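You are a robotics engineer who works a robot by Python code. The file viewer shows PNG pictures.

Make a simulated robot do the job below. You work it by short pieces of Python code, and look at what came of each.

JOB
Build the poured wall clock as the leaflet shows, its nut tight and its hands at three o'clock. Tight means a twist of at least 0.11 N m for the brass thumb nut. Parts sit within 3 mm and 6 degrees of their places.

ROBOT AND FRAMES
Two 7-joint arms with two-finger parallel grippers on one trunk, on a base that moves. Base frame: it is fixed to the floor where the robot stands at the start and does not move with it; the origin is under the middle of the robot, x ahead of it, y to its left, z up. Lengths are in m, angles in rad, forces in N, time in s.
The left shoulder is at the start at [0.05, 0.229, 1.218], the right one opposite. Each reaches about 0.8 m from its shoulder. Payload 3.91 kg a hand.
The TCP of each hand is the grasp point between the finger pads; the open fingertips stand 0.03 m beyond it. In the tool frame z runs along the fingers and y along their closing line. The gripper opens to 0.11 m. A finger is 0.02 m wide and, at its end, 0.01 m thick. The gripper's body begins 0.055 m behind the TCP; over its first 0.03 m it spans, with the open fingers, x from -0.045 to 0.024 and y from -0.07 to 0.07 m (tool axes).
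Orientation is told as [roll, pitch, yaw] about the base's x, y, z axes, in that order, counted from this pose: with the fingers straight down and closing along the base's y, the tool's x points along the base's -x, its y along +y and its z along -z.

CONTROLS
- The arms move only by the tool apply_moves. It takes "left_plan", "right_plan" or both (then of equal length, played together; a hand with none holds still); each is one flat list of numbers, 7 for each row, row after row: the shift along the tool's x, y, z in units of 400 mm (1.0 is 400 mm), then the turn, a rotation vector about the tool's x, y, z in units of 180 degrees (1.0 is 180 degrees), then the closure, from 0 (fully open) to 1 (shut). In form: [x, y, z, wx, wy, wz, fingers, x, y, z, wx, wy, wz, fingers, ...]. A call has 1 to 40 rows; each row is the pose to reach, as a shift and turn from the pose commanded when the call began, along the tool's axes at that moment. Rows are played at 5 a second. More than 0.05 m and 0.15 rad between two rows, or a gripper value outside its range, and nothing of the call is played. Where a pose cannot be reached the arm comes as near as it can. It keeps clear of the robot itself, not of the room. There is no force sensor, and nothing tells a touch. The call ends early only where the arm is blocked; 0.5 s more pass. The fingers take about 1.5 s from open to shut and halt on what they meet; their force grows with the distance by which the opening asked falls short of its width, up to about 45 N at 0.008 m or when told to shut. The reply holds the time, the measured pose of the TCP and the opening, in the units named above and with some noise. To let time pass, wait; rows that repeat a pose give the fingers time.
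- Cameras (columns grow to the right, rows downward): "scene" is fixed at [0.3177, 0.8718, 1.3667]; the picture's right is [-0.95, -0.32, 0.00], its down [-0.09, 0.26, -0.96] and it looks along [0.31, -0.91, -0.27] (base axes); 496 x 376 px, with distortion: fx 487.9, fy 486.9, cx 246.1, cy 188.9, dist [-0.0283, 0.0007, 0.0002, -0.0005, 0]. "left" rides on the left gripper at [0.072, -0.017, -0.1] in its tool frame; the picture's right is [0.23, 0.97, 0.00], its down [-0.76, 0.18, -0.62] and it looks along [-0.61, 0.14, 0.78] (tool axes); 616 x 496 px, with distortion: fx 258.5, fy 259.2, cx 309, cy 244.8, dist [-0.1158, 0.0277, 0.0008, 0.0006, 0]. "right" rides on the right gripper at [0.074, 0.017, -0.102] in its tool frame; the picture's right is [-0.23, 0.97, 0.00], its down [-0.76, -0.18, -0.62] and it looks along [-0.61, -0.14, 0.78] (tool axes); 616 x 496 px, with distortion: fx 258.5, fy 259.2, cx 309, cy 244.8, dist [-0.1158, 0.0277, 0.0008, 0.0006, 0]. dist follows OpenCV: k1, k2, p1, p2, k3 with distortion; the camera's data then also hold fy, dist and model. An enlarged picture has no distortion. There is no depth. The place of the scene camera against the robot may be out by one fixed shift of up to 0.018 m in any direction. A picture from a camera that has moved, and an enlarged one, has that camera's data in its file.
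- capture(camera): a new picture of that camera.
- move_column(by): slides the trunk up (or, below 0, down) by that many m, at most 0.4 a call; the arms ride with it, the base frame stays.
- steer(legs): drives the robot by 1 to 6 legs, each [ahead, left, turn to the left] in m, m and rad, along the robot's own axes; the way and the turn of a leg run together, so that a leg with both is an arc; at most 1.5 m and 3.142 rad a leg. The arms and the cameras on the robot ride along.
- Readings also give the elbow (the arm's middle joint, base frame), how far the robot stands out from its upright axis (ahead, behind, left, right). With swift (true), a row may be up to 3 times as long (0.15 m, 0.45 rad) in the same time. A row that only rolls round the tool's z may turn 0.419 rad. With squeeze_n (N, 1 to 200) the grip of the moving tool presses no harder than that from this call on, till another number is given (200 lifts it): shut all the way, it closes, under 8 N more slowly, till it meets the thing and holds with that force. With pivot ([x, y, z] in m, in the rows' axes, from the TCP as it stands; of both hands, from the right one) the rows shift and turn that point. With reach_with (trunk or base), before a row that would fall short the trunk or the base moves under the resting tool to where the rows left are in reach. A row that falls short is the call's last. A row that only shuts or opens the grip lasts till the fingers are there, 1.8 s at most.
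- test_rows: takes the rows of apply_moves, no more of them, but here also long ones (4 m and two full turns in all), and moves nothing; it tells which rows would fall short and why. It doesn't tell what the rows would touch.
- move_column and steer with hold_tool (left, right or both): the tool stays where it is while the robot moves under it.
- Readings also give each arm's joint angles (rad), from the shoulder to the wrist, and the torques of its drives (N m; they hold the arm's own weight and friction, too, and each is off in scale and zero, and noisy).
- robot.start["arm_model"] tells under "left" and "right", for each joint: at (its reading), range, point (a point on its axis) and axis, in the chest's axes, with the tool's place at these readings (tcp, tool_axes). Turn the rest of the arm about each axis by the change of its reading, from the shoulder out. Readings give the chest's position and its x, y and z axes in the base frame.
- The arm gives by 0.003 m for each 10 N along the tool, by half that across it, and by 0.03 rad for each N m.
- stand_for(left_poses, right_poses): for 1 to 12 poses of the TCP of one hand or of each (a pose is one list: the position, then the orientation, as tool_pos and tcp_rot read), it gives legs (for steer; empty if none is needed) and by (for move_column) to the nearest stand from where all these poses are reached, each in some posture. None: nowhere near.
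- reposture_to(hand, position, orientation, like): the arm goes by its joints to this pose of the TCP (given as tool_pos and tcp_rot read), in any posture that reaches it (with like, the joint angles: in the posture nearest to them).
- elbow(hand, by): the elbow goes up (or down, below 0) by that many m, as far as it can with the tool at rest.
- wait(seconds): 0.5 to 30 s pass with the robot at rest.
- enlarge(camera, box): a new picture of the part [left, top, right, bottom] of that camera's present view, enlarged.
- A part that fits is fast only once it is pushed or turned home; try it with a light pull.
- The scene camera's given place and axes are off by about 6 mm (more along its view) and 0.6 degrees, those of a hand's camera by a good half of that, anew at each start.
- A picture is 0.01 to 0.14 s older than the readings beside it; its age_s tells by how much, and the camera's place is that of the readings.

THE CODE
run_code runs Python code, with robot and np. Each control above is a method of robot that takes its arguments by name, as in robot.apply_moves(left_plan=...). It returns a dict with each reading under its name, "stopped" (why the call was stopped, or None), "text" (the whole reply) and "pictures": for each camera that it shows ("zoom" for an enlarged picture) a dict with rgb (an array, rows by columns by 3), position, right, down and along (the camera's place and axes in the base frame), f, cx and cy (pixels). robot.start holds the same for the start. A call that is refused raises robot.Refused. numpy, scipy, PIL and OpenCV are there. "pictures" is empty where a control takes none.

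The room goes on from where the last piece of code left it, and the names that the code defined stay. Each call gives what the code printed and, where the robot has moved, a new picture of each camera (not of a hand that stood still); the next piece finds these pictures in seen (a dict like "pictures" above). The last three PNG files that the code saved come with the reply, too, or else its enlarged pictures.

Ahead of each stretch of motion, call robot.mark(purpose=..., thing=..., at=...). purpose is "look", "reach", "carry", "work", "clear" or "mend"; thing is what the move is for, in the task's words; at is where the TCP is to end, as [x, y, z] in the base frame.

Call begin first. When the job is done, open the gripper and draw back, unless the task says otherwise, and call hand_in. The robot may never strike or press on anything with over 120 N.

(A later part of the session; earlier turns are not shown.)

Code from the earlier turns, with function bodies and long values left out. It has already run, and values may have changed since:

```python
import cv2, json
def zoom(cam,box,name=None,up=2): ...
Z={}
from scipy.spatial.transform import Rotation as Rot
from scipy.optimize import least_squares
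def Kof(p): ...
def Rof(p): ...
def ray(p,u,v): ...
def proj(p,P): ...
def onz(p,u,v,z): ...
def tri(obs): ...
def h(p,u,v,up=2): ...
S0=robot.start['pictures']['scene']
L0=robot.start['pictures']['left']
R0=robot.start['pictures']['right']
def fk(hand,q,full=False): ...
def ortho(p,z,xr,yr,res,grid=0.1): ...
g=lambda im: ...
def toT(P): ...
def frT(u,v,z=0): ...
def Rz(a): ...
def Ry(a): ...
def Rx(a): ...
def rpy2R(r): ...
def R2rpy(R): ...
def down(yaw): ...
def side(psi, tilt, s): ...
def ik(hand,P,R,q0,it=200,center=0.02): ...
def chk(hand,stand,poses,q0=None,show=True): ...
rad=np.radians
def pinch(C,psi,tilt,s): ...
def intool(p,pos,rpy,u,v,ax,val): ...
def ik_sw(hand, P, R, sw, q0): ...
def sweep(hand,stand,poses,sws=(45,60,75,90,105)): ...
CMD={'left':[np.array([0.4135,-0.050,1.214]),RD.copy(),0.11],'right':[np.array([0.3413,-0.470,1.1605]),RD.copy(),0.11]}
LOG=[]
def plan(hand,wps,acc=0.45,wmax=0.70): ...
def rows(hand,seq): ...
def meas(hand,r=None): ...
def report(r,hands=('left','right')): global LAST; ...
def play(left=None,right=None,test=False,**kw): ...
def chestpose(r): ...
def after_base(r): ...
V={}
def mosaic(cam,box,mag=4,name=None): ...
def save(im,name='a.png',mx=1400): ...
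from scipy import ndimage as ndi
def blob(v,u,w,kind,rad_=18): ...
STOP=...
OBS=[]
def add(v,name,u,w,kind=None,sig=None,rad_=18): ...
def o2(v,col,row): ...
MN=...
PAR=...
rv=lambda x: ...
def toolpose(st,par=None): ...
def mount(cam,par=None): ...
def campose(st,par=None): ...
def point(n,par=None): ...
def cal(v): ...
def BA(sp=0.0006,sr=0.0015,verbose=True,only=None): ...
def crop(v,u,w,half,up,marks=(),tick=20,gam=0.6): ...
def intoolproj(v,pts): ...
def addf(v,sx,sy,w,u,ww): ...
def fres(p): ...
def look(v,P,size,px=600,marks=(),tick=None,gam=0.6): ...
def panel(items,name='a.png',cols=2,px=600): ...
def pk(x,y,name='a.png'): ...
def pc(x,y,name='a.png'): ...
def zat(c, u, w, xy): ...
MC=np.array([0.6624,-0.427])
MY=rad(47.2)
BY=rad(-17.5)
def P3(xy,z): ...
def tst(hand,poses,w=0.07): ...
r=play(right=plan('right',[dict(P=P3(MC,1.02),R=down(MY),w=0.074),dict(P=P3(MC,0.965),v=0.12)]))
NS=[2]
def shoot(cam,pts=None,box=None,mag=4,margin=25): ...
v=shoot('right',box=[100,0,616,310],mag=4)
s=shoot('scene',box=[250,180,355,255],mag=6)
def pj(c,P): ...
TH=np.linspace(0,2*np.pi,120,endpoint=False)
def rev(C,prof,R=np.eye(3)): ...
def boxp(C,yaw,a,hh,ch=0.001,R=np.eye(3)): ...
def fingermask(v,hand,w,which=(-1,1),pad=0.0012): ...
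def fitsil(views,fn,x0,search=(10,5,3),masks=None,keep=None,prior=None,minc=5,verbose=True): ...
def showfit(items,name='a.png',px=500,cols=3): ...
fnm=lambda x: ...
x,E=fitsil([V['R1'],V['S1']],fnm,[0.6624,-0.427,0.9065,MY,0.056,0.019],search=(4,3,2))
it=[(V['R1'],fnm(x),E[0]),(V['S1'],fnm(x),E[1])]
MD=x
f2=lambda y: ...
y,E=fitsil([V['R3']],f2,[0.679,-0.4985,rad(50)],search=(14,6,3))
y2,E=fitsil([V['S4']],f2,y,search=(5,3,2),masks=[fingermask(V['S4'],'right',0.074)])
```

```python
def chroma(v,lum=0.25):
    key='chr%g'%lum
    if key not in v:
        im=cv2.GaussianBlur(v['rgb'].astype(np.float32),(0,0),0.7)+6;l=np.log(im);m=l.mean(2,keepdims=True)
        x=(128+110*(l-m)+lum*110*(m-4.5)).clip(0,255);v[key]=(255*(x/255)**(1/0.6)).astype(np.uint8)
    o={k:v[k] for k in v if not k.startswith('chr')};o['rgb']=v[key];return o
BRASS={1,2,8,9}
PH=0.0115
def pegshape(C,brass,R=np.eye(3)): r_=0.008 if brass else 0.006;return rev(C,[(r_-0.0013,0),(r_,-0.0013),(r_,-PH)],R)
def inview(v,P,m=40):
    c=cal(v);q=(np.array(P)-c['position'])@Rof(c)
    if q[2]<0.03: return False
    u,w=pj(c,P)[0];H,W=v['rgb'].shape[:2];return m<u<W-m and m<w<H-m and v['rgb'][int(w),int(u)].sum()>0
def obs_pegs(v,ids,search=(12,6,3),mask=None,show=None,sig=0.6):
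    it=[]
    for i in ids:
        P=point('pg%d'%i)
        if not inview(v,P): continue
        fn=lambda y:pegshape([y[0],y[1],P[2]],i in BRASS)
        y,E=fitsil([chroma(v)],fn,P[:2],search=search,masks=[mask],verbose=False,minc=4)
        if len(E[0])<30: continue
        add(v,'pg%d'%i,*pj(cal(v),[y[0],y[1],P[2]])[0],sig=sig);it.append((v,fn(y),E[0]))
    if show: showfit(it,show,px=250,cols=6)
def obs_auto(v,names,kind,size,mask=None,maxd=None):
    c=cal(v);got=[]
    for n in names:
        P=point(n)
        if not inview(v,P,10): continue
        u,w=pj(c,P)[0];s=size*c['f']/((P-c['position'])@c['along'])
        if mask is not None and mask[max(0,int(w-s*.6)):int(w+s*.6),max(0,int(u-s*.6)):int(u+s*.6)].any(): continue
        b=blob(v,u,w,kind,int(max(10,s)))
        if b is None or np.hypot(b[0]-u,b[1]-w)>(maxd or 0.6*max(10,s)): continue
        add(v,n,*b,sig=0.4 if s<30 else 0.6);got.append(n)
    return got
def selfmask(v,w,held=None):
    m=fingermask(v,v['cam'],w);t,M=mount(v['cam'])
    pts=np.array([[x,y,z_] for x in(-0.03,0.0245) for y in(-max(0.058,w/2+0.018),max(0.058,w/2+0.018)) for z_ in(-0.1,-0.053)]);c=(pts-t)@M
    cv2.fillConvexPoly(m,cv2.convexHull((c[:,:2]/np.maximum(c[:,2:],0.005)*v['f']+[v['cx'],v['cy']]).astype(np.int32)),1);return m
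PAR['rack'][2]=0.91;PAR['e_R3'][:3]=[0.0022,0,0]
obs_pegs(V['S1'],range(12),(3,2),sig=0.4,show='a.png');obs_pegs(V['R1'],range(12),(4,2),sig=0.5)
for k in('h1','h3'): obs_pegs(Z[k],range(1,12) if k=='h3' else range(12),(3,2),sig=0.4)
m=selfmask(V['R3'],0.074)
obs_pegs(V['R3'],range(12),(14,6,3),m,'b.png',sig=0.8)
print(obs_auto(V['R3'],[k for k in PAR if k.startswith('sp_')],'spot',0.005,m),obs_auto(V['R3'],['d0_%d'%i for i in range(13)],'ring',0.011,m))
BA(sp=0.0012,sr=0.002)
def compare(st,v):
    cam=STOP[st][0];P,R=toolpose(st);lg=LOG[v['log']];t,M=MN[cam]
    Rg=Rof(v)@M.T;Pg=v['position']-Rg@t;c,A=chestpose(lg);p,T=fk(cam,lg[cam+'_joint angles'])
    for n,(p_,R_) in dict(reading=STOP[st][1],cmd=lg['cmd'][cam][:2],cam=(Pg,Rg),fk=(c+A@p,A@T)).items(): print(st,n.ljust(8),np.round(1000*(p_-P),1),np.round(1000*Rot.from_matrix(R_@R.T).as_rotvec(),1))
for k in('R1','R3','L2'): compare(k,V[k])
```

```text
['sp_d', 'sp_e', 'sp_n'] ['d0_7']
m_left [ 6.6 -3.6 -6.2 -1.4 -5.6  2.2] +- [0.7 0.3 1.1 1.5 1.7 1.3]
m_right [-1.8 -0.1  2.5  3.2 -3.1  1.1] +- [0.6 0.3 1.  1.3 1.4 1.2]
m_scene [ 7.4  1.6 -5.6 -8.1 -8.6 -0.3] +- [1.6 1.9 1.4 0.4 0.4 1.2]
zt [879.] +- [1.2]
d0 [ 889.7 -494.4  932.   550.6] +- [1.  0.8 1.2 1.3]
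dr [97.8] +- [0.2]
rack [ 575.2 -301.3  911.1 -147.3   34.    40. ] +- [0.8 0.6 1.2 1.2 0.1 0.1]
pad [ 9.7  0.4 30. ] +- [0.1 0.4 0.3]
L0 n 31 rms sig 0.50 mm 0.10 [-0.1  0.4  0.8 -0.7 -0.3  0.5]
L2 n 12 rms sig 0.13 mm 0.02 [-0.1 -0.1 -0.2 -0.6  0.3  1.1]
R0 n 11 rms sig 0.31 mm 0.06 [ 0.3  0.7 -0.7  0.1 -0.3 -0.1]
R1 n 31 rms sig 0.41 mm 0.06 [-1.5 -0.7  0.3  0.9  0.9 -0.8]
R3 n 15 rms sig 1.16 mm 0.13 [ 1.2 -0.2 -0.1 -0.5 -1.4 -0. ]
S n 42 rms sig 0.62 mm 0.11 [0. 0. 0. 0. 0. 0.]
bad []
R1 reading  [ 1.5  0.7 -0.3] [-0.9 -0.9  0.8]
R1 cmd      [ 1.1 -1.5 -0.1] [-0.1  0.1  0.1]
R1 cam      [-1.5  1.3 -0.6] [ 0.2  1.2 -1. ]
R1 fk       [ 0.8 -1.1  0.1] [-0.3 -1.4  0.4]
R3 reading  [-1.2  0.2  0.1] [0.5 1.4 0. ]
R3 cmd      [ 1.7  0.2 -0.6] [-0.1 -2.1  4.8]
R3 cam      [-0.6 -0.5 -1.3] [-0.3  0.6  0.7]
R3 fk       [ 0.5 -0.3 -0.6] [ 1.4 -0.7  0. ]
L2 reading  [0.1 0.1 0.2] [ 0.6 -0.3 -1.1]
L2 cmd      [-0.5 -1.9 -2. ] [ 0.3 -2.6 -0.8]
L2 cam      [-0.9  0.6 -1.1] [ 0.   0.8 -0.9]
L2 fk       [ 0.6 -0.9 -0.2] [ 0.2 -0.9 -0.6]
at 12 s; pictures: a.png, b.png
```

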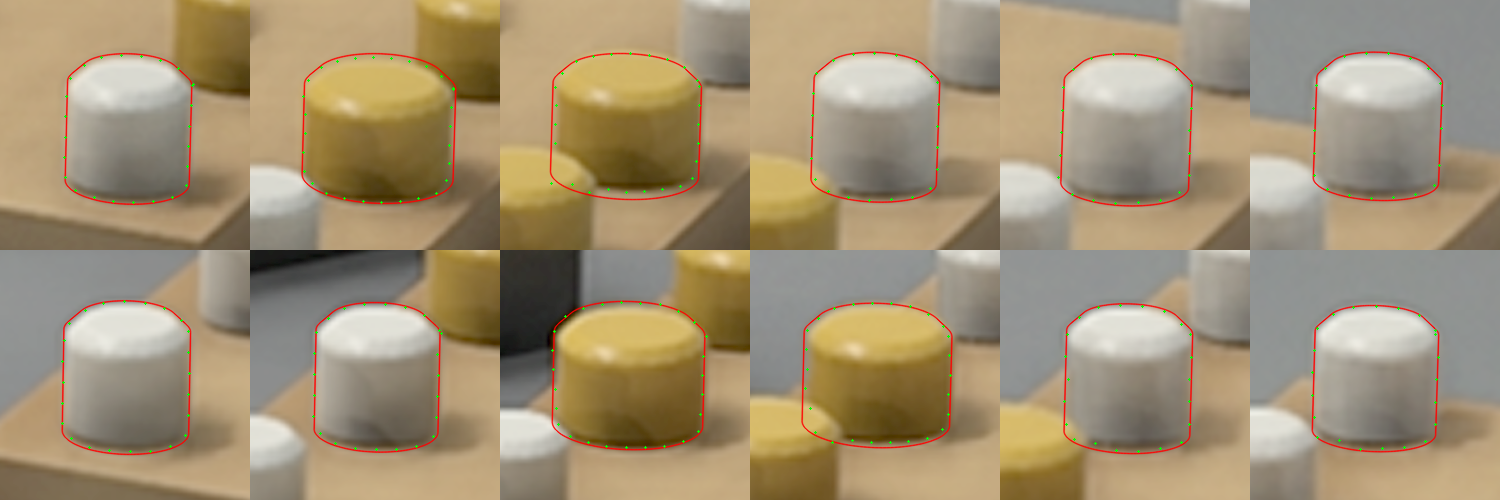

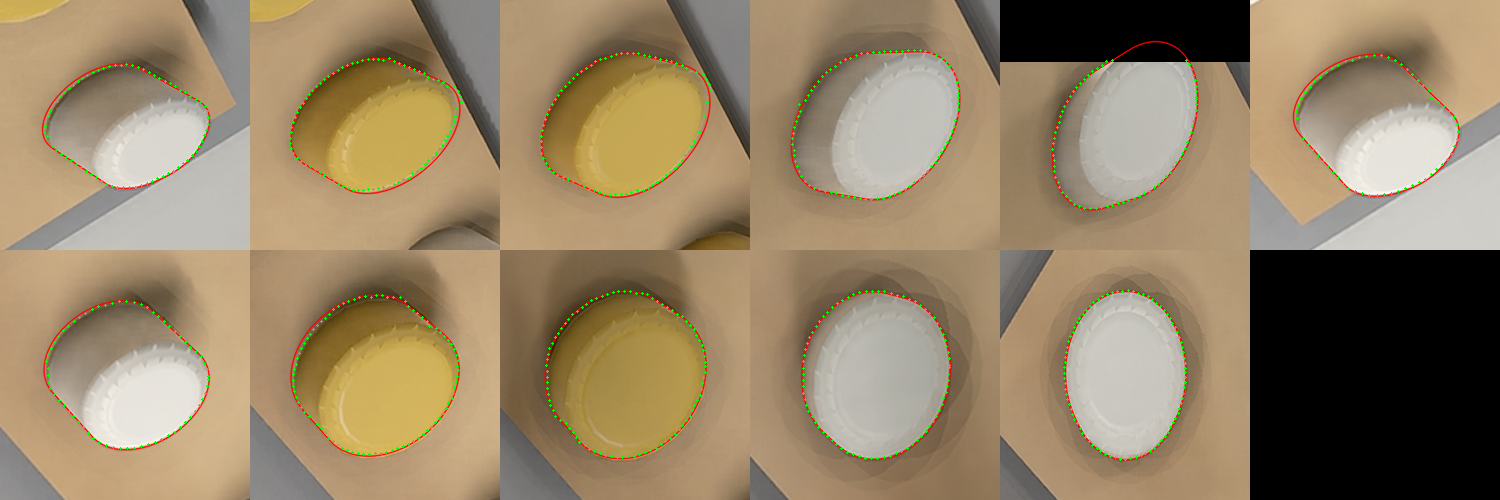

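```python
PH=0.011
def avgpose(cam,v):
    lg=LOG[v['log']];t,M=MN[cam];Rg=Rof(v)@M.T;Pg=v['position']-Rg@t;c,A=chestpose(lg);p,T=fk(cam,lg[cam+'_joint angles']);P,R=meas(cam,lg)
    return (Pg+P+c+A@p)/3,Rot.from_matrix(np.array([Rg,R,Rot.from_matrix(A@T).as_matrix()])).mean().as_matrix()
for k in('R1','R3','L2'): STOP[k]=(STOP[k][0],avgpose(STOP[k][0],V[k]))
_shoot=shoot
def shoot(cam,pts=None,box=None,mag=4,margin=25):
    v=_shoot(cam,pts,box,mag,margin)
    if cam!='scene': STOP[v['stop']]=(cam,avgpose(cam,v))
    return v
obs_pegs(V['S1'],range(12),(3,2),sig=0.4);obs_pegs(V['R1'],range(12),(4,2),sig=0.5);obs_pegs(V['R3'],range(12),(6,3),m,sig=0.8)
for k in('h1','h3'): obs_pegs(Z[k],range(1,12) if k=='h3' else range(12),(3,2),sig=0.4)
BA(sp=0.0008,sr=0.0012)
x,E=fitsil([V['R3'],V['S4']],fnm,[0.681,-0.4985,0.9075,rad(50.3),0.056,0.019],search=(8,4,2),masks=[None,fingermask(V['S4'],'right',0.074)]);MD=x
showfit([(V['R3'],fnm(x),E[0]),(V['S4'],fnm(x),E[1])],'a.png')
def bias(hand,st): # commanded minus true pose at a stop
    P,R=toolpose(st);return CMD[hand][0]-P,CMD[hand][1]@R.T
bP,bR=bias('right','R3');print(bP,Rot.from_matrix(bR).as_rotvec())
M2=x[:2]+bP[:2];MY2=x[3]
robot.mark(purpose='reach',thing='clock movement (it has shifted)',at=[*M2,0.922])
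r=play(right=plan('right',[dict(P=P3((M2+CMD['right'][0][:2])/2+[0.012,0.003],0.965),r=0.04,v=0.12),dict(P=P3(M2,0.962),R=down(MY2),r=0.01,v=0.12),dict(P=P3(M2,0.95),v=0.08)]))
v=shoot('right',box=[160,20,616,300],mag=4);save(g(v['rgb']),'b.png')
```

```text
m_left [ 6.6 -3.5 -6.2 -0.8 -5.7  2.1] +- [0.6 0.3 1.  1.1 1.2 1.1]
m_right [-1.7 -0.1  2.6  3.3 -3.5  0.9] +- [0.5 0.2 1.  0.9 1.  1. ]
m_scene [ 7.3  1.2 -6.1 -8.2 -8.6 -0.2] +- [1.2 1.4 1.3 0.4 0.4 0.9]
zt [878.7] +- [1.]
d0 [ 889.7 -494.7  931.7  550.5] +- [0.7 0.6 1.  1. ]
dr [97.8] +- [0.1]
rack [ 575.2 -301.5  910.7 -147.3   34.    40. ] +- [0.6 0.4 1.  1.  0.  0.1]
pad [ 9.7  0.4 30. ] +- [0.1 0.4 0.3]
L0 n 31 rms sig 0.45 mm 0.09 [-0.1  0.4  0.5 -0.5 -0.1  0.2]
L2 n 12 rms sig 0.12 mm 0.02 [ 0.1 -0.1 -0.1 -0.2 -0.1  0.6]
R0 n 11 rms sig 0.31 mm 0.06 [ 0.   0.4 -0.7  0.2  0.1 -0.2]
R1 n 31 rms sig 1.05 mm 0.13 [-0.5 -0.5  0.2  0.2  0.7 -0.3]
R3 n 15 rms sig 0.98 mm 0.11 [ 0.5 -0.1  0.1  0.2 -1.   0.3]
S n 42 rms sig 0.45 mm 0.08 [0. 0. 0. 0. 0. 0.]
bad [('R1', 'pg1', [1.5, -6.3])]
fit [ 0.6808 -0.4989  0.9075  0.8657  0.0554  0.0193] n [256, 211] mad px 0.22
[ 0.0016  0.0006 -0.0001] [-0.0007 -0.0016  0.0043]
t 13.3 stopped None chest [0.284, 0.0238, 1.2199]
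  right [ 0.6807 -0.4988  0.9496] err mm [-1.7 -0.5 -0.4] rot [ 0.001  0.002 -0.003] w 0.0743 q [0.075, 1.733, -0.499, 1.627, 1.723, -1.147, -0.78] elbT [-0.088  0.098  1.261] tq [5.66, 12.78, 5.91, -0.39, -0.12, 0.09, 0.06]
  extra {"right joints allow a turn about the tool's z of": [3.84, -2.094]}
view R5 (1301, 2086, 3)
at 13 s; pictures: scene, right, a.png, b.png
```

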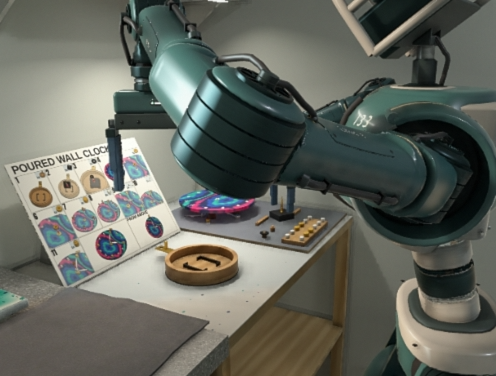

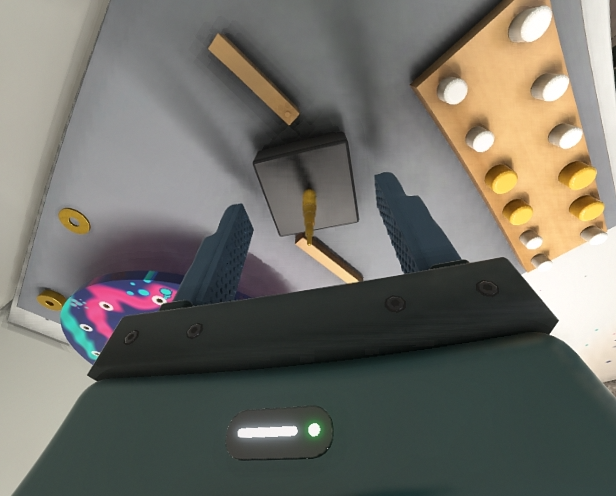

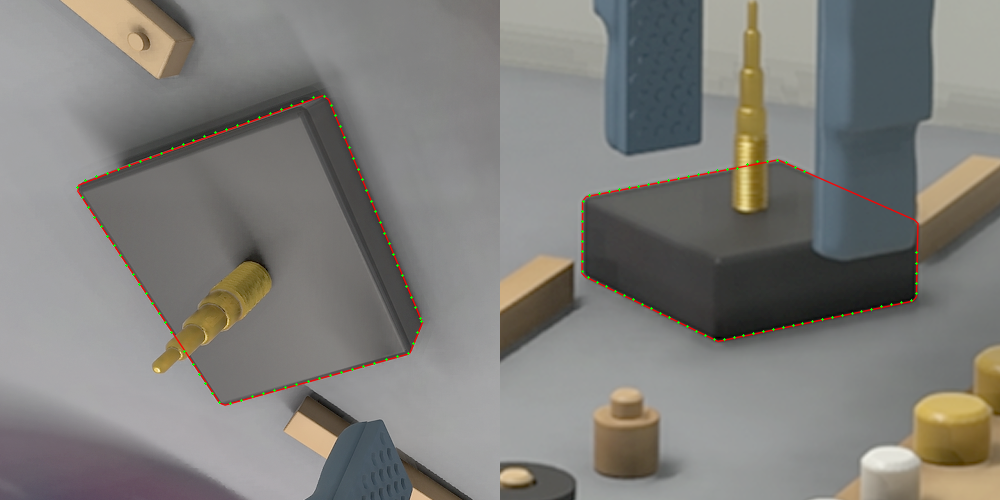

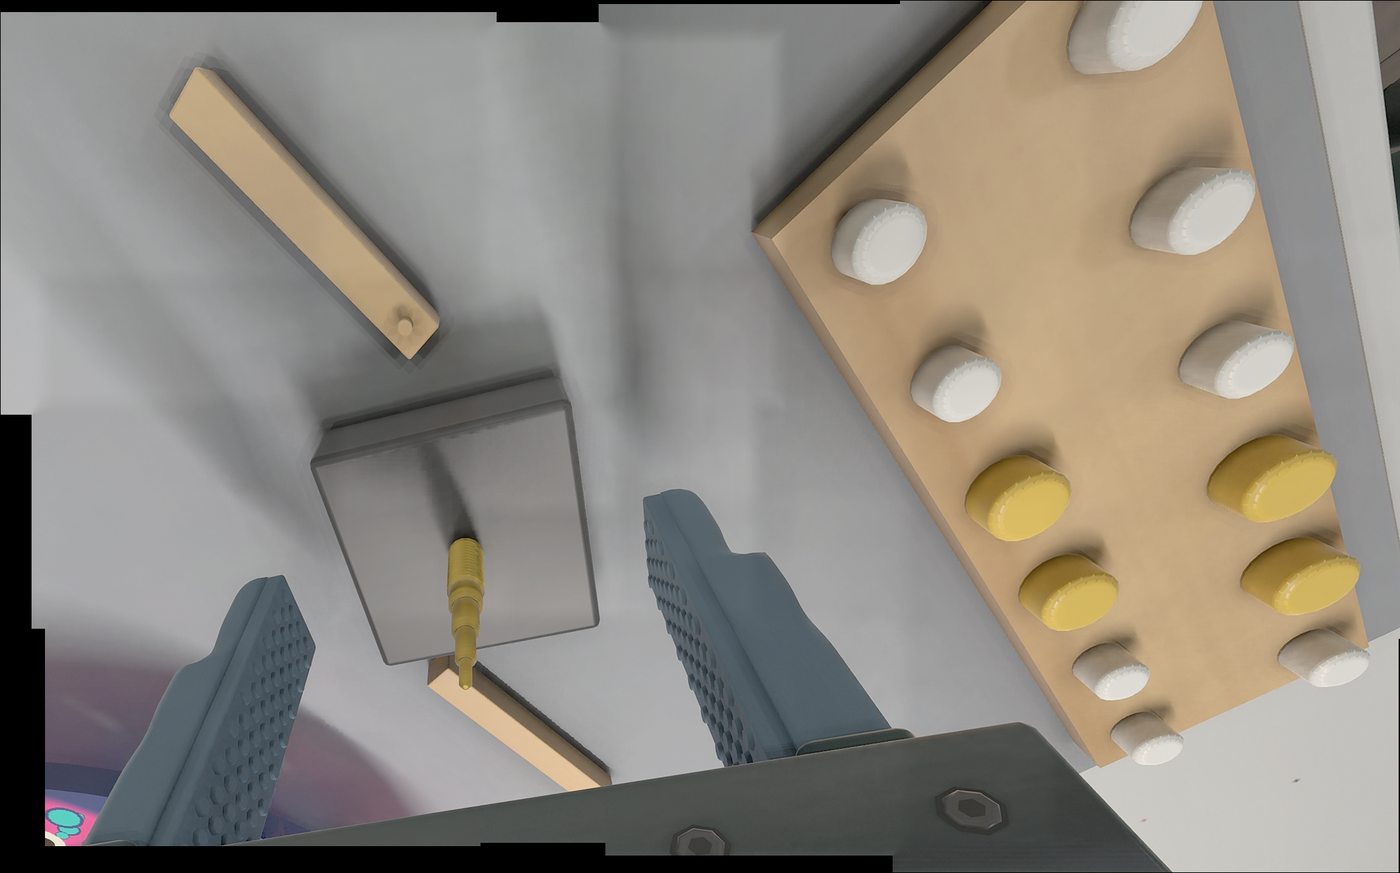

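```python
def more(v,box,mag=4):
    w=mosaic(v['cam'],box,mag);w['stop']=v['stop'];n=v['name']+'b'
    while n in V: n+='b'
    V[n]=w;w['name']=n;return w
vb=more(v,[0,170,170,345],6)
m=selfmask(v,0.074)
obs_pegs(v,[0,1,2,3,4,6,7,8,9,10,11],(10,5,3),m,sig=0.8)
print(obs_auto(v,['sp_m','sp_n'],'spot',0.005,m),obs_auto(vb,['d0_%d'%i for i in range(13)],'ring',0.011,selfmask(vb,0.074)))
OBS[:]=[o for o in OBS if o[:2]!=('R1','pg1')]
BA(sp=0.0008,sr=0.0012)
x,E=fitsil([v,V['R3'],V['S4']],fnm,MD,search=(8,4,2),masks=[None,None,fingermask(V['S4'],'right',0.074)]);MD=x
P,R=toolpose('R5');print('box in tool',R.T@(x[:3]-P),np.degrees(R2rpy(R)),np.degrees(x[3]));compare('R5',v)
save(g(vb['rgb']),'a.png')
```

```text
['sp_n'] ['d0_4']
m_left [ 6.6 -3.5 -6.2 -0.8 -5.7  2.1] +- [0.6 0.2 1.  1.1 1.1 1. ]
m_right [-1.7 -0.   2.6  3.4 -3.4  1.1] +- [0.5 0.2 0.9 0.7 0.9 0.9]
m_scene [ 7.3  1.3 -6.1 -8.2 -8.6 -0.1] +- [1.2 1.3 1.2 0.3 0.4 0.9]
zt [878.7] +- [0.9]
d0 [ 889.7 -494.7  931.7  550.5] +- [0.6 0.5 0.9 1. ]
dr [97.8] +- [0.1]
rack [ 575.1 -301.5  910.7 -147.    34.    40. ] +- [0.6 0.4 0.9 0.9 0.  0.1]
pad [ 9.7  0.4 30. ] +- [0.1 0.4 0.3]
L0 n 31 rms sig 0.45 mm 0.09 [-0.1  0.3  0.4 -0.5 -0.1  0.2]
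L2 n 12 rms sig 0.13 mm 0.02 [ 0.1 -0.1 -0.1 -0.2 -0.1  0.6]
R0 n 11 rms sig 0.31 mm 0.06 [-0.   0.4 -0.7  0.1  0.1 -0. ]
R1 n 30 rms sig 0.67 mm 0.09 [-0.6 -0.5  0.1  0.3  0.5 -0.1]
R3 n 15 rms sig 0.98 mm 0.11 [ 0.4 -0.1  0.1  0.1 -1.   0.4]
R5 n 13 rms sig 0.75 mm 0.08 [ 0.2  0.   0.1 -0.1  0.1 -0.6]
S n 42 rms sig 0.45 mm 0.08 [0. 0. 0. 0. 0. 0.]
bad []
fit [ 0.6807 -0.4989  0.9075  0.8664  0.0554  0.0193] n [257, 255, 221] mad px 0.34
box in tool [-0.0005 -0.0003  0.0429] [ 0.0663  0.0848 49.4909] 49.63862184866895
R5 reading  [-0.2 -0.  -0.1] [ 0.1 -0.1  0.6]
R5 cmd      [ 2.2  0.7 -0.4] [ 0.4 -1.8  1.9]
R5 cam      [-1.4 -0.2  0.4] [-0.9 -1.4  1.9]
R5 fk       [ 0.4 -0.1 -0. ] [0.3 0.7 0.6]
at 13 s; pictures: a.png
```

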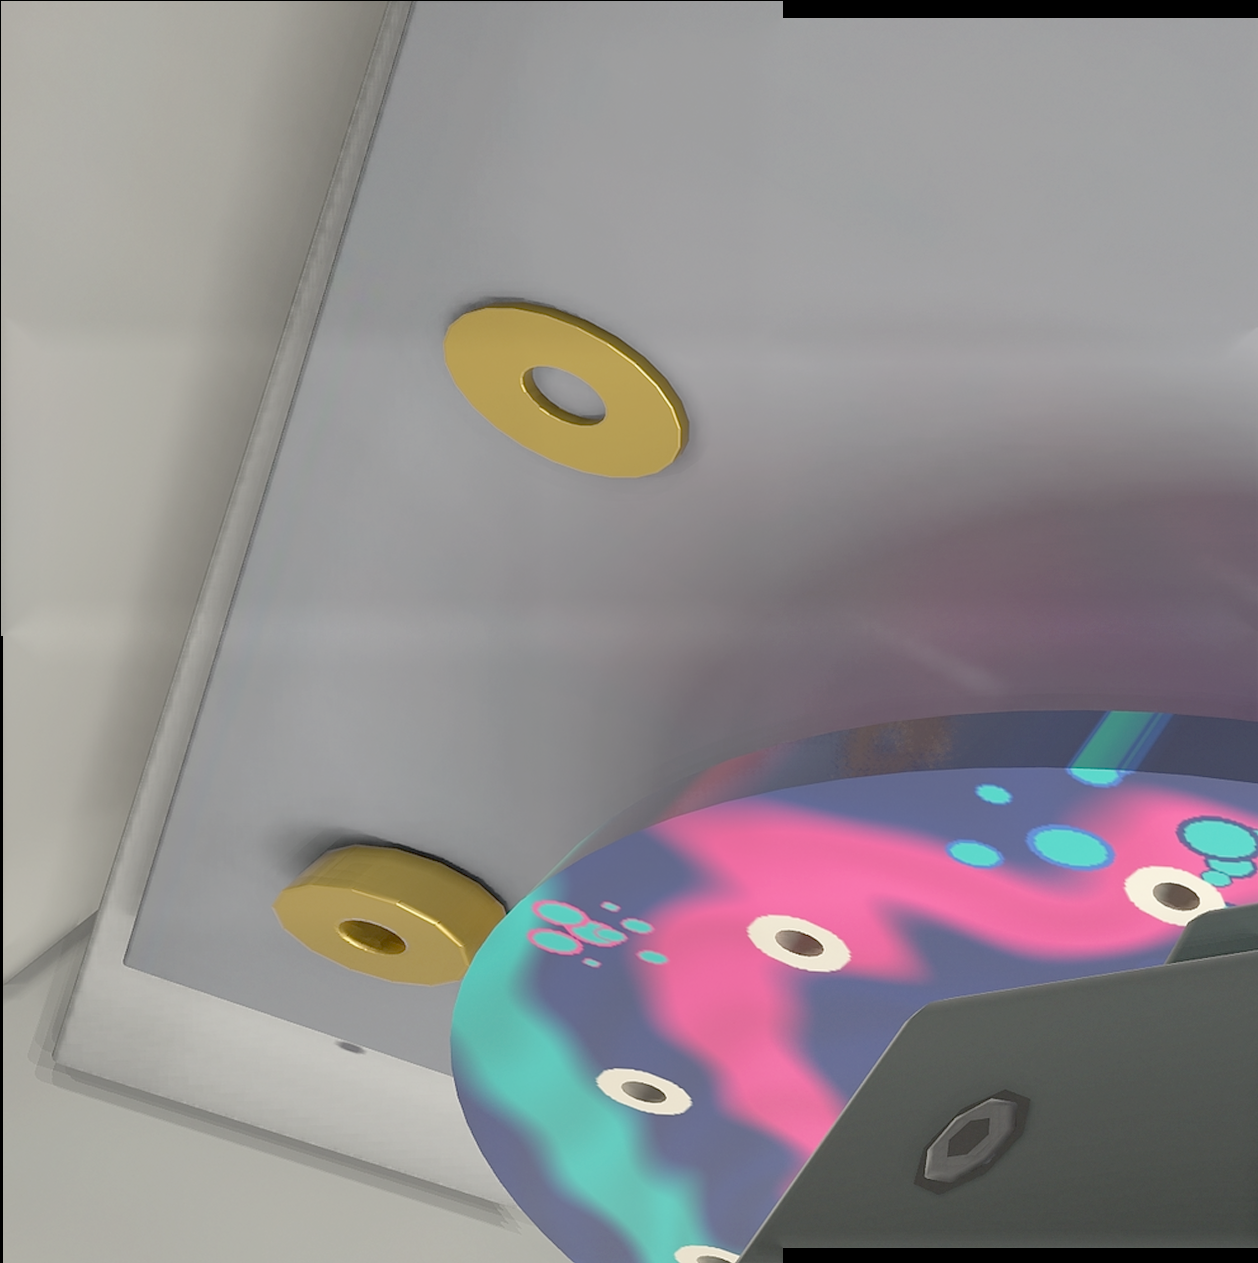

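```python
def here(hand,w=None,n=1): return [(CMD[hand][0].copy(),CMD[hand][1].copy(),CMD[hand][2] if w is None else w)]*n
def thenw(seq,w,n=1): return seq+[(seq[-1][0],seq[-1][1],w)]*n
bP,bR=bias('right','R5')
tg=P3(x[:2],x[2]-0.0193+0.004+0.03)+bP
robot.mark(purpose='reach',thing='clock movement',at=list(tg))
r=play(right=thenw(plan('right',[dict(P=tg,w=0.068,v=0.07)]),0.0),squeeze_n=30)
if 0.050<r['right_grip_width']<0.058:
    BC=np.array([0.7669,-0.0937])
    hv=P3(BC,0.944)+bP
    robot.mark(purpose='carry',thing='clock movement to the bracket in the case',at=list(hv))
    sq=plan('right',[dict(P=P3(tg,0.99),r=0.035,v=0.15),dict(P=P3(hv,0.99),R=down(BY+np.pi/2+0.003),r=0.03),dict(P=hv,v=0.08)])
    t_=play(right=sq,test=True)
    if 'every row' in t_['text']: r=play(right=sq)
```

```text
t 15.2 stopped None chest [0.284, 0.0238, 1.2199]
  right [ 0.6826 -0.498   0.9222] err mm [-0.3  0.2  0.4] rot [ 0.002  0.001 -0.003] w 0.0549 q [0.054, 1.648, -0.482, 1.59, 1.648, -1.143, -0.775] elbT [-0.086  0.096  1.234] tq [5.97, 12.28, 6.17, -0.34, -0.04, -0.02, -0.04]
  extra {"right joints allow a turn about the tool's z of": [3.84, -2.094]}
16 rows: every row is in reach
t 19.0 stopped None chest [0.284, 0.0238, 1.2194]
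  right [ 0.7652 -0.0942  0.9433] err mm [-3.9 -1.2 -0.3] rot [-0.001  0.001 -0.001] w 0.0547 q [1.037, 0.641, -1.124, 1.712, 1.164, -1.726, -0.213] elbT [0.08  0.286 1.095] tq [12.96, 1.78, 6.08, 2.42, -0.11, 0.05, -0.05]
  extra {"right joints allow a turn about the tool's z of": [3.316, -2.793]}
at 19 s; pictures: scene, right
```

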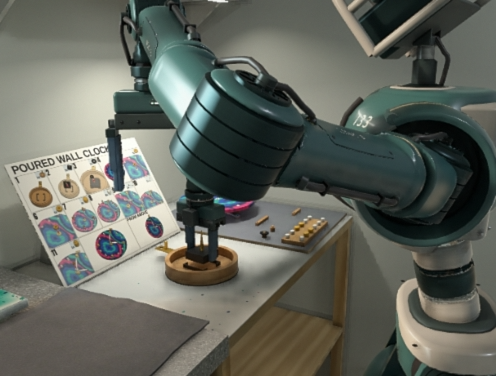

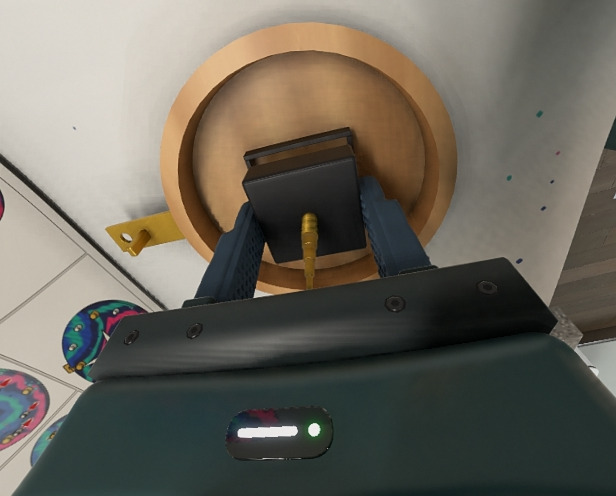

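```python
v=shoot('right',box=[50,10,590,300],mag=4);s=shoot('scene',box=[158,228,244,292],mag=6)
m=selfmask(v,0.055)
print(obs_auto(v,[k for k in PAR if k.startswith('sp_')],'spot',0.006,m))
BA(sp=0.0008,sr=0.0012);compare(v['stop'],v)
P,R=toolpose(v['stop']);fh=lambda y:boxp(y[:3],y[3],0.0554,0.0193)
y,E=fitsil([v],fh,[*(P+R@[0,0,0.0147]),R2rpy(R)[2]],search=(8,4,2),masks=[m]);print('in tool',R.T@(y[:3]-P),np.degrees(y[3]))
panel([(v,[*BC,0.905],0.11),(s,[*BC,0.905],0.11),(v,[0.875,-0.125,0.91],0.07),(s,[0.875,-0.125,0.91],0.07)],'a.png',px=700)
showfit([(v,fh(y),E[0]),(s,fh(y),None)],'b.png')
```

```text
view R6 (1342, 2465, 3)
view S7 (392, 531, 3)
['sp_b', 'sp_c', 'sp_d', 'sp_e', 'sp_f']
m_left [ 6.7 -3.5 -6.3 -0.7 -5.6  2.1] +- [0.5 0.2 0.9 1.1 1.1 1. ]
m_right [-1.7 -0.1  2.5  3.4 -3.4  1. ] +- [0.5 0.2 0.9 0.7 0.9 0.9]
m_scene [ 7.1  1.3 -6.  -8.2 -8.6 -0.1] +- [1.1 1.2 1.2 0.3 0.4 0.9]
zt [878.7] +- [0.9]
d0 [ 889.6 -494.7  931.7  550.6] +- [0.6 0.5 0.9 0.9]
dr [97.8] +- [0.1]
rack [ 575.  -301.5  910.7 -147.    34.    40. ] +- [0.5 0.4 0.9 0.9 0.  0.1]
pad [ 9.7  0.4 30. ] +- [0.1 0.3 0.3]
L0 n 31 rms sig 0.45 mm 0.09 [-0.2  0.4  0.4 -0.5 -0.1  0.2]
L2 n 12 rms sig 0.13 mm 0.03 [-0.  -0.2 -0.1 -0.2 -0.   0.6]
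R0 n 11 rms sig 0.31 mm 0.06 [-0.   0.4 -0.7  0.1  0.1  0. ]
R1 n 30 rms sig 0.67 mm 0.09 [-0.6 -0.5  0.1  0.2  0.5 -0.1]
R3 n 15 rms sig 0.98 mm 0.11 [ 0.4 -0.1  0.1  0.1 -1.   0.4]
R5 n 13 rms sig 0.75 mm 0.08 [ 0.1  0.1  0.1 -0.1  0.1 -0.6]
R6 n 5 rms sig 0.10 mm 0.01 [ 0.3 -0.1  0.1  0.1  0.   0. ]
S n 42 rms sig 0.45 mm 0.08 [0. 0. 0. 0. 0. 0.]
bad []
R6 reading  [-0.3  0.1 -0.1] [-0.1 -0.  -0. ]
R6 cmd      [3.4 1.  0.6] [ 0.7 -0.8  2.5]
R6 cam      [-1.3  1.  -0.8] [0.  0.8 0.3]
R6 fk       [ 1.1 -0.7  0.3] [-0.2 -1.3 -1.5]
fit [ 0.7656 -0.0945  0.9288  1.265 ] n [181] mad px 0.08
in tool [ 0.0005 -0.      0.0142] 72.4801652378127
at 19 s; pictures: a.png, b.png
```

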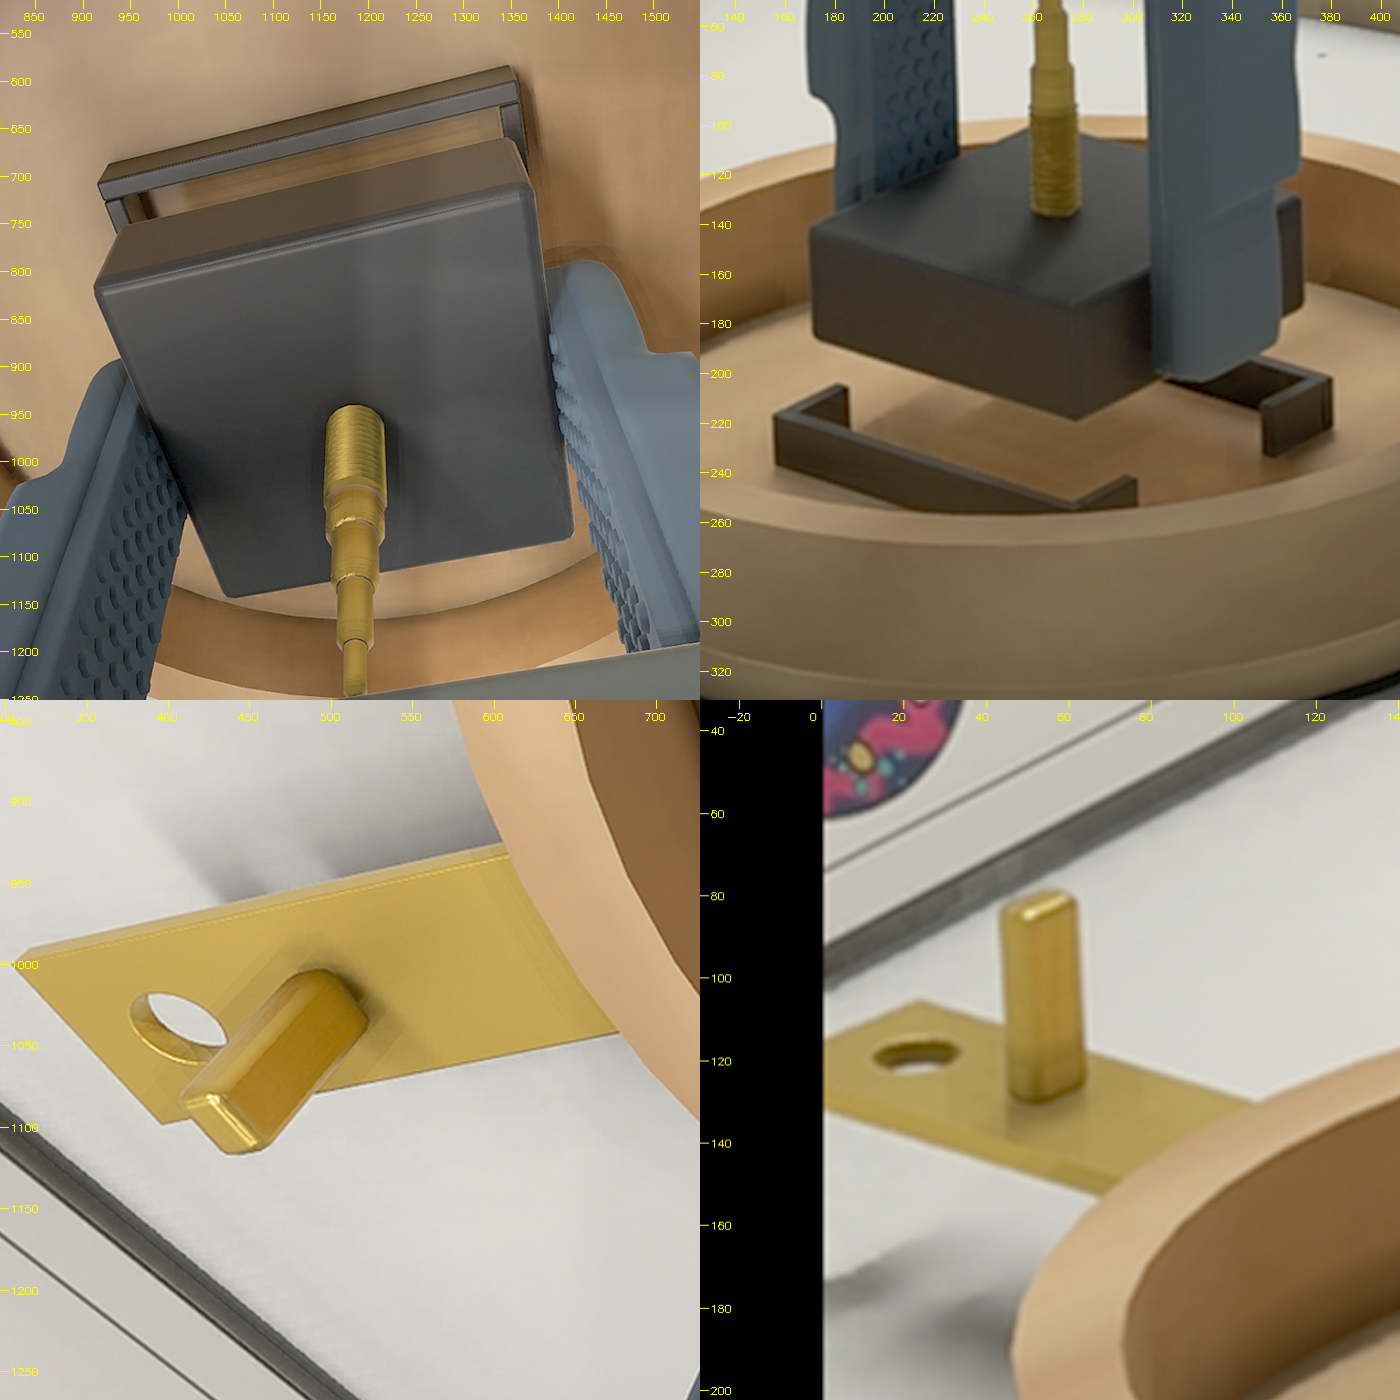

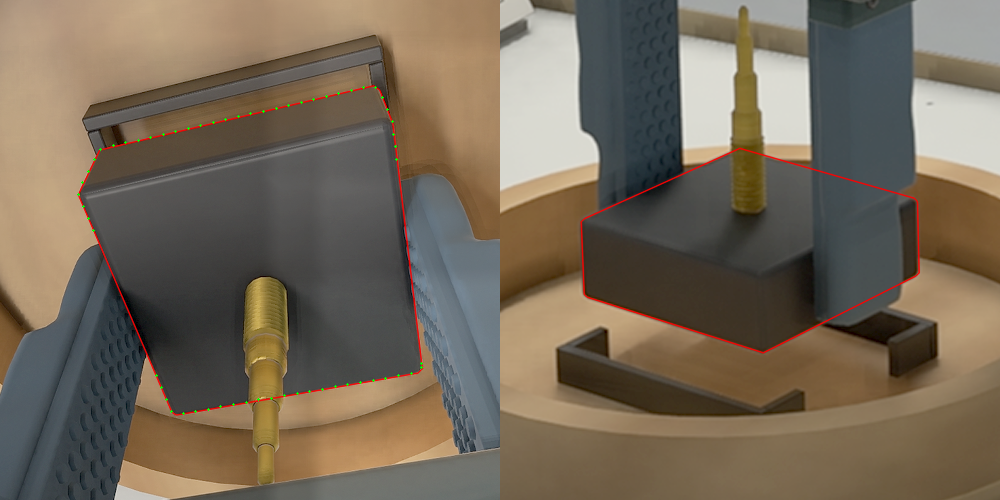

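```python
_point=point
def point(n,par=None):
    par=par or PAR
    if n.startswith('br_'):
        b=par['br'];sx={'f':1,'n':-1}[n[3]];sy={'l':1,'r':-1}[n[4]];return b[:3]+Rz(b[3])@np.array([sx*b[4]/2,sy*b[4]/2,0])
    return _point(n,par)
PAR['br']=np.array([*BC,0.8975,BY,0.062])
for n,ps in dict(nr=[(243,143),(1107,263),(182,760)],nl=[(552,208),(503,890)],fl=[(292,533),(628,294)],fr=[(12,479),(852,185),(52,977)]).items():
    for p in ps: vv,u,w=pk(*p,'b.png');add(vv,'br_'+n,u,w,sig=0.8)
for n,p in dict(fr=(98,182),nr=(517,79)).items(): vv,u,w=pk(*p);add(vv,'br_'+n,u,w,sig=1.0)
for n,p in dict(fl=(773,412),nr=(1334,377)).items(): vv,u,w=pk(*p);add(vv,'br_'+n,u,w,sig=0.5)
BA(sp=0.0008,sr=0.0012,verbose=False);print(PAR['br'],np.degrees(PAR['br'][3]))
zb=PAR['br'][2];b=PAR['br']
for p in [(98,182),(517,79),(121,197),(500,104)]: print(Rz(-b[3])@(onz(*pc(*p),zb)-b[:3]))
pin=tri([pc(224,1124),pc(1040,903)]);print('pin top',pin,Rz(-b[3])@(pin[0]-b[:3]))
hh=tri([pc(179,1027),pc(916,1054)]);print('hanger hole',hh,Rz(-b[3])@(hh[0]-b[:3]))
print([Rz(-b[3])@(onz(*pc(*p),pin[0][2]-0.0005)-b[:3]) for p in [(183,1103),(218,1095),(266,1143),(232,1156)]])
P,R=toolpose('R6');y,E=fitsil([v,s],fh,y,search=(3,2),masks=[m,fingermask(s,'right',0.055)]);print('box-bracket',1000*(y[:3]-b[:3]),np.degrees(y[3]-b[3]))
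fr=lambda q:rev(q[:3],[(q[3],0),(q[3],-q[4])])
q,E=fitsil([v,V['R1'],V['S1']],fr,[*b[:2],0.913,0.088,0.033],search=(8,4,2),masks=[m,selfmask(V['R1'],0.11),None]);showfit([(vv,fr(q),e) for vv,e in zip([v,V['R1'],V['S1']],E)],'a.png')
```

```text
[ 0.7668 -0.0941  0.8975 -0.3048  0.0621] -17.465124751306565
[ 0.0311 -0.031   0.    ]
[-0.0311 -0.0312  0.    ]
[ 0.0286 -0.0281  0.    ]
[-0.0283 -0.0285  0.    ]
pin top (array([ 0.8773, -0.1285,  0.9242]), array([0.0001, 0.0001])) [0.1158 0.0004 0.0267]
hanger hole (array([ 0.8954, -0.1341,  0.9036]), array([0.0001, 0.0001])) [0.1347 0.0004 0.0061]
[array([ 0.1182, -0.0025,  0.0262]), array([ 0.1144, -0.0026,  0.0262]), array([0.114 , 0.0035, 0.0262]), array([0.1182, 0.0042, 0.0262])]
fit [ 0.7658 -0.0943  0.9288  1.2639] n [181, 158] mad px 0.23
box-bracket [-0.9726 -0.2479 31.3446] 89.8822825566704
fit [ 0.7668 -0.0944  0.9107  0.0853  0.0324] n [84, 233, 260] mad px 0.27
at 19 s; pictures: a.png
```

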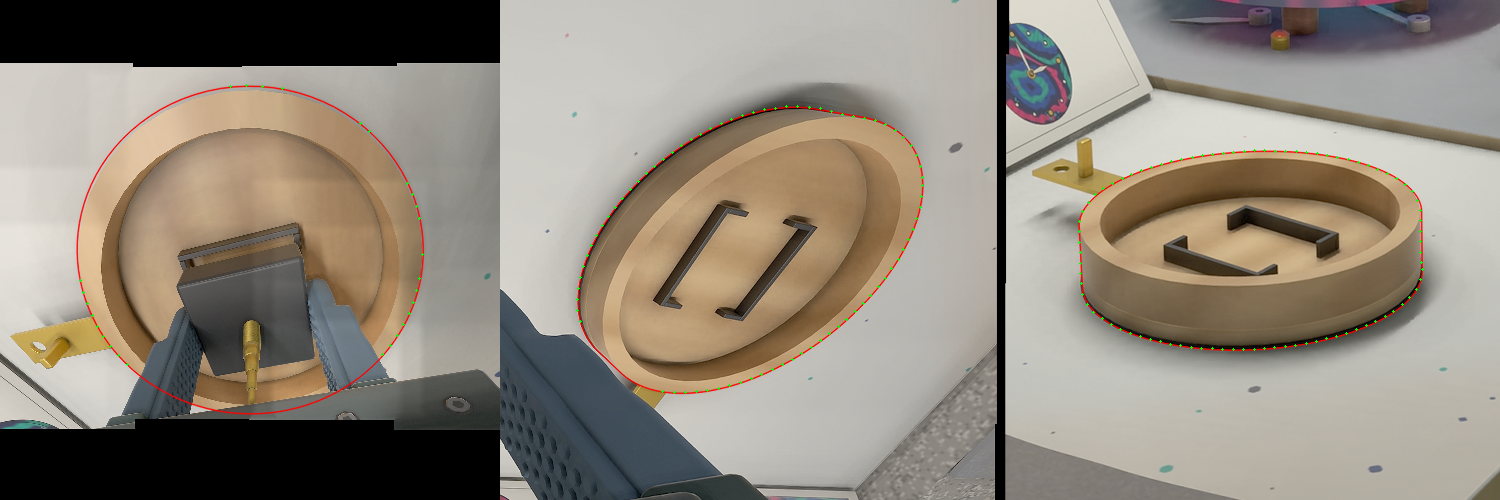

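```python
CASE=np.array([0.7668,-0.0942]);BY=PAR['br'][3]
d=np.r_[CASE-y[:2],-(0.9288-0.0193-0.8975-0.0015)]
tg=CMD['right'][0]+d
robot.mark(purpose='carry',thing='clock movement into the bracket',at=list(tg-[0,0,0.01]))
r=play(right=plan('right',[dict(P=tg,R=Rz(0.002)@CMD['right'][1],v=0.04)]))
v=shoot('right',box=[200,70,590,280],mag=4);s=shoot('scene',box=[160,228,242,290],mag=6);m=selfmask(v,0.055)
print(obs_auto(v,[k for k in PAR if k.startswith('sp_')],'spot',0.006,m))
def loc(v): BA(sp=0.0008,sr=0.0012,verbose=False,only=['e_'+v['stop']]);print('pose corr',np.round(1000*PAR['e_'+v['stop']],1))
loc(v)
y,E=fitsil([v,s],fh,[*CASE,0.918,y[3]],search=(5,3,2),masks=[m,fingermask(s,'right',0.055)]);print('box-bracket',1000*(y[:2]-CASE),y[2],np.degrees(y[3]-BY))
showfit([(v,fh(y),E[0]),(s,fh(y),E[1])],'a.png',px=600)
```

```text
t 19.7 stopped None chest [0.284, 0.0238, 1.2194]
  right [ 0.7675 -0.0934  0.9333] err mm [-2.6 -0.5  0.2] rot [-0.001  0.001 -0.001] w 0.0547 q [1.021, 0.637, -1.133, 1.696, 1.148, -1.705, -0.223] elbT [0.079 0.286 1.09 ] tq [12.75, 1.54, 6.16, 2.73, -0.13, 0.06, 0.04]
  extra {"right joints allow a turn about the tool's z of": [3.316, -2.793]}
view R8 (991, 1759, 3)
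view S9 (385, 510, 3)
['sp_b', 'sp_c', 'sp_d', 'sp_e', 'sp_f']
pose corr [ 0.3 -0.2 -0.   0.  -0.   0. ]
fit [ 0.7669 -0.0943  0.9181  1.2556] n [183, 159] mad px 0.47
box-bracket [ 0.1436 -0.0564] 0.91808097016381 89.40428542796529
at 20 s; pictures: scene, right, a.png
```

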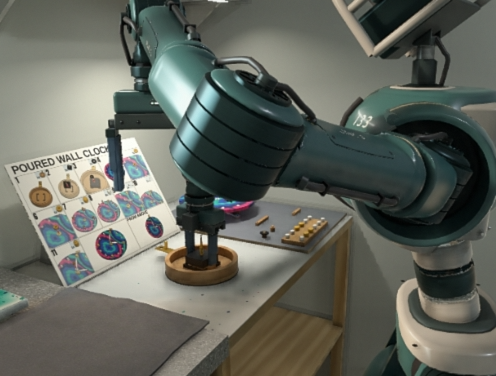

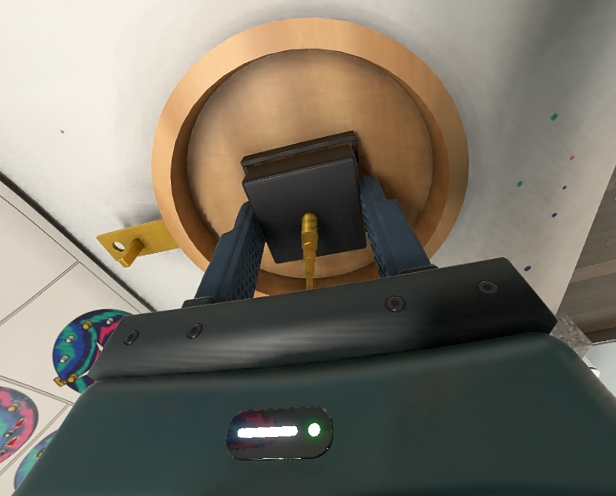

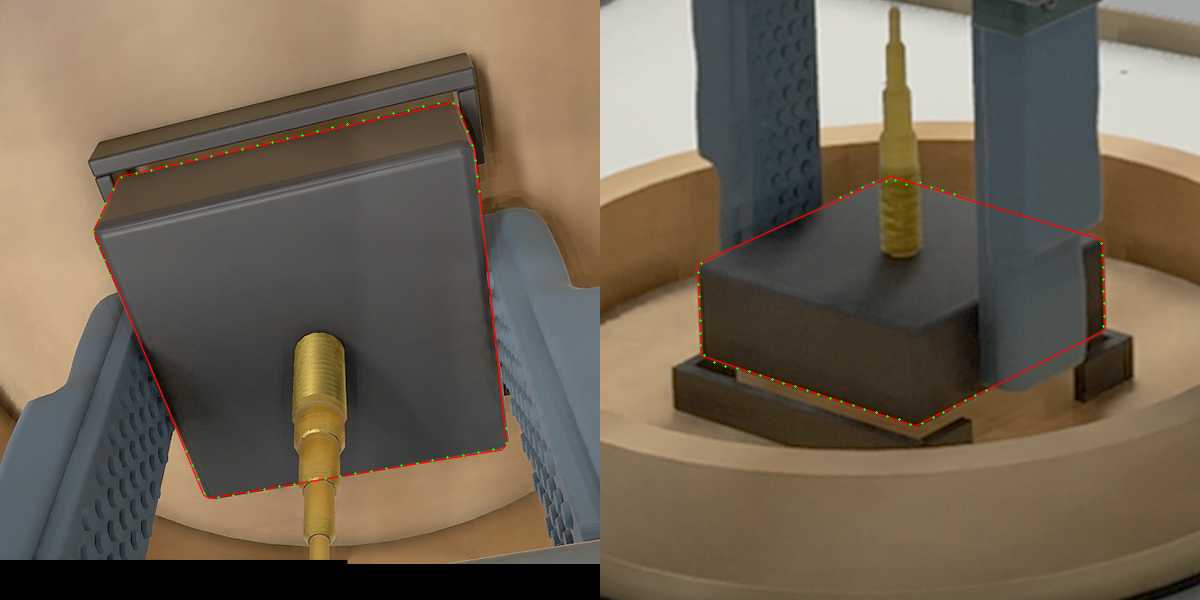

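```python
tg=CMD['right'][0]+[-0.0001,0,-0.0103-0.0035]
robot.mark(purpose='work',thing='press the clock movement home',at=list(tg))
r=play(right=plan('right',[dict(P=tg,R=Rz(0.004)@CMD['right'][1],v=0.02)]))
s=shoot('scene',box=[160,228,242,290],mag=6)
y,E=fitsil([s],lambda q:boxp([*CASE,q[0]],BY,0.0554,0.0193),[0.908],search=(5,3,2),masks=[fingermask(s,'right',0.055)],keep=lambda j,p,n:n[:,1]<0.3)
v=shoot('right',box=[200,70,590,280],mag=4);m=selfmask(v,0.055)
print(obs_auto(v,[k for k in PAR if k.startswith('sp_')],'spot',0.006,m));loc(v);print(toolpose(v['stop'])[0])
panel([(v,[*CASE,0.905],0.11),(s,[*CASE,0.905],0.11)],'a.png',px=700)
```

```text
t 20.7 stopped None chest [0.2823, 0.025, 1.2195]
  right [ 0.7688 -0.0923  0.9242] err mm [-1.2  0.6  4.9] rot [-0.002 -0.002 -0.002] w 0.0547 q [1.011, 0.63, -1.141, 1.681, 1.133, -1.684, -0.239] elbT [0.075 0.286 1.088] tq [10.05, 0.58, 4.29, 0.97, -0.4, 0.49, -0.08]
  extra {"right joints allow a turn about the tool's z of": [3.491, -2.793]}
view S10 (385, 510, 3)
fit [0.9095] n [66] mad px 1.00
view R11 (991, 1759, 3)
['sp_b', 'sp_c', 'sp_e', 'sp_f']
pose corr [ 0.2 -1.2 -0.1 -0.3  0.   0.1]
[ 0.7682 -0.0933  0.9241]
at 21 s; pictures: scene, right, a.png
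```

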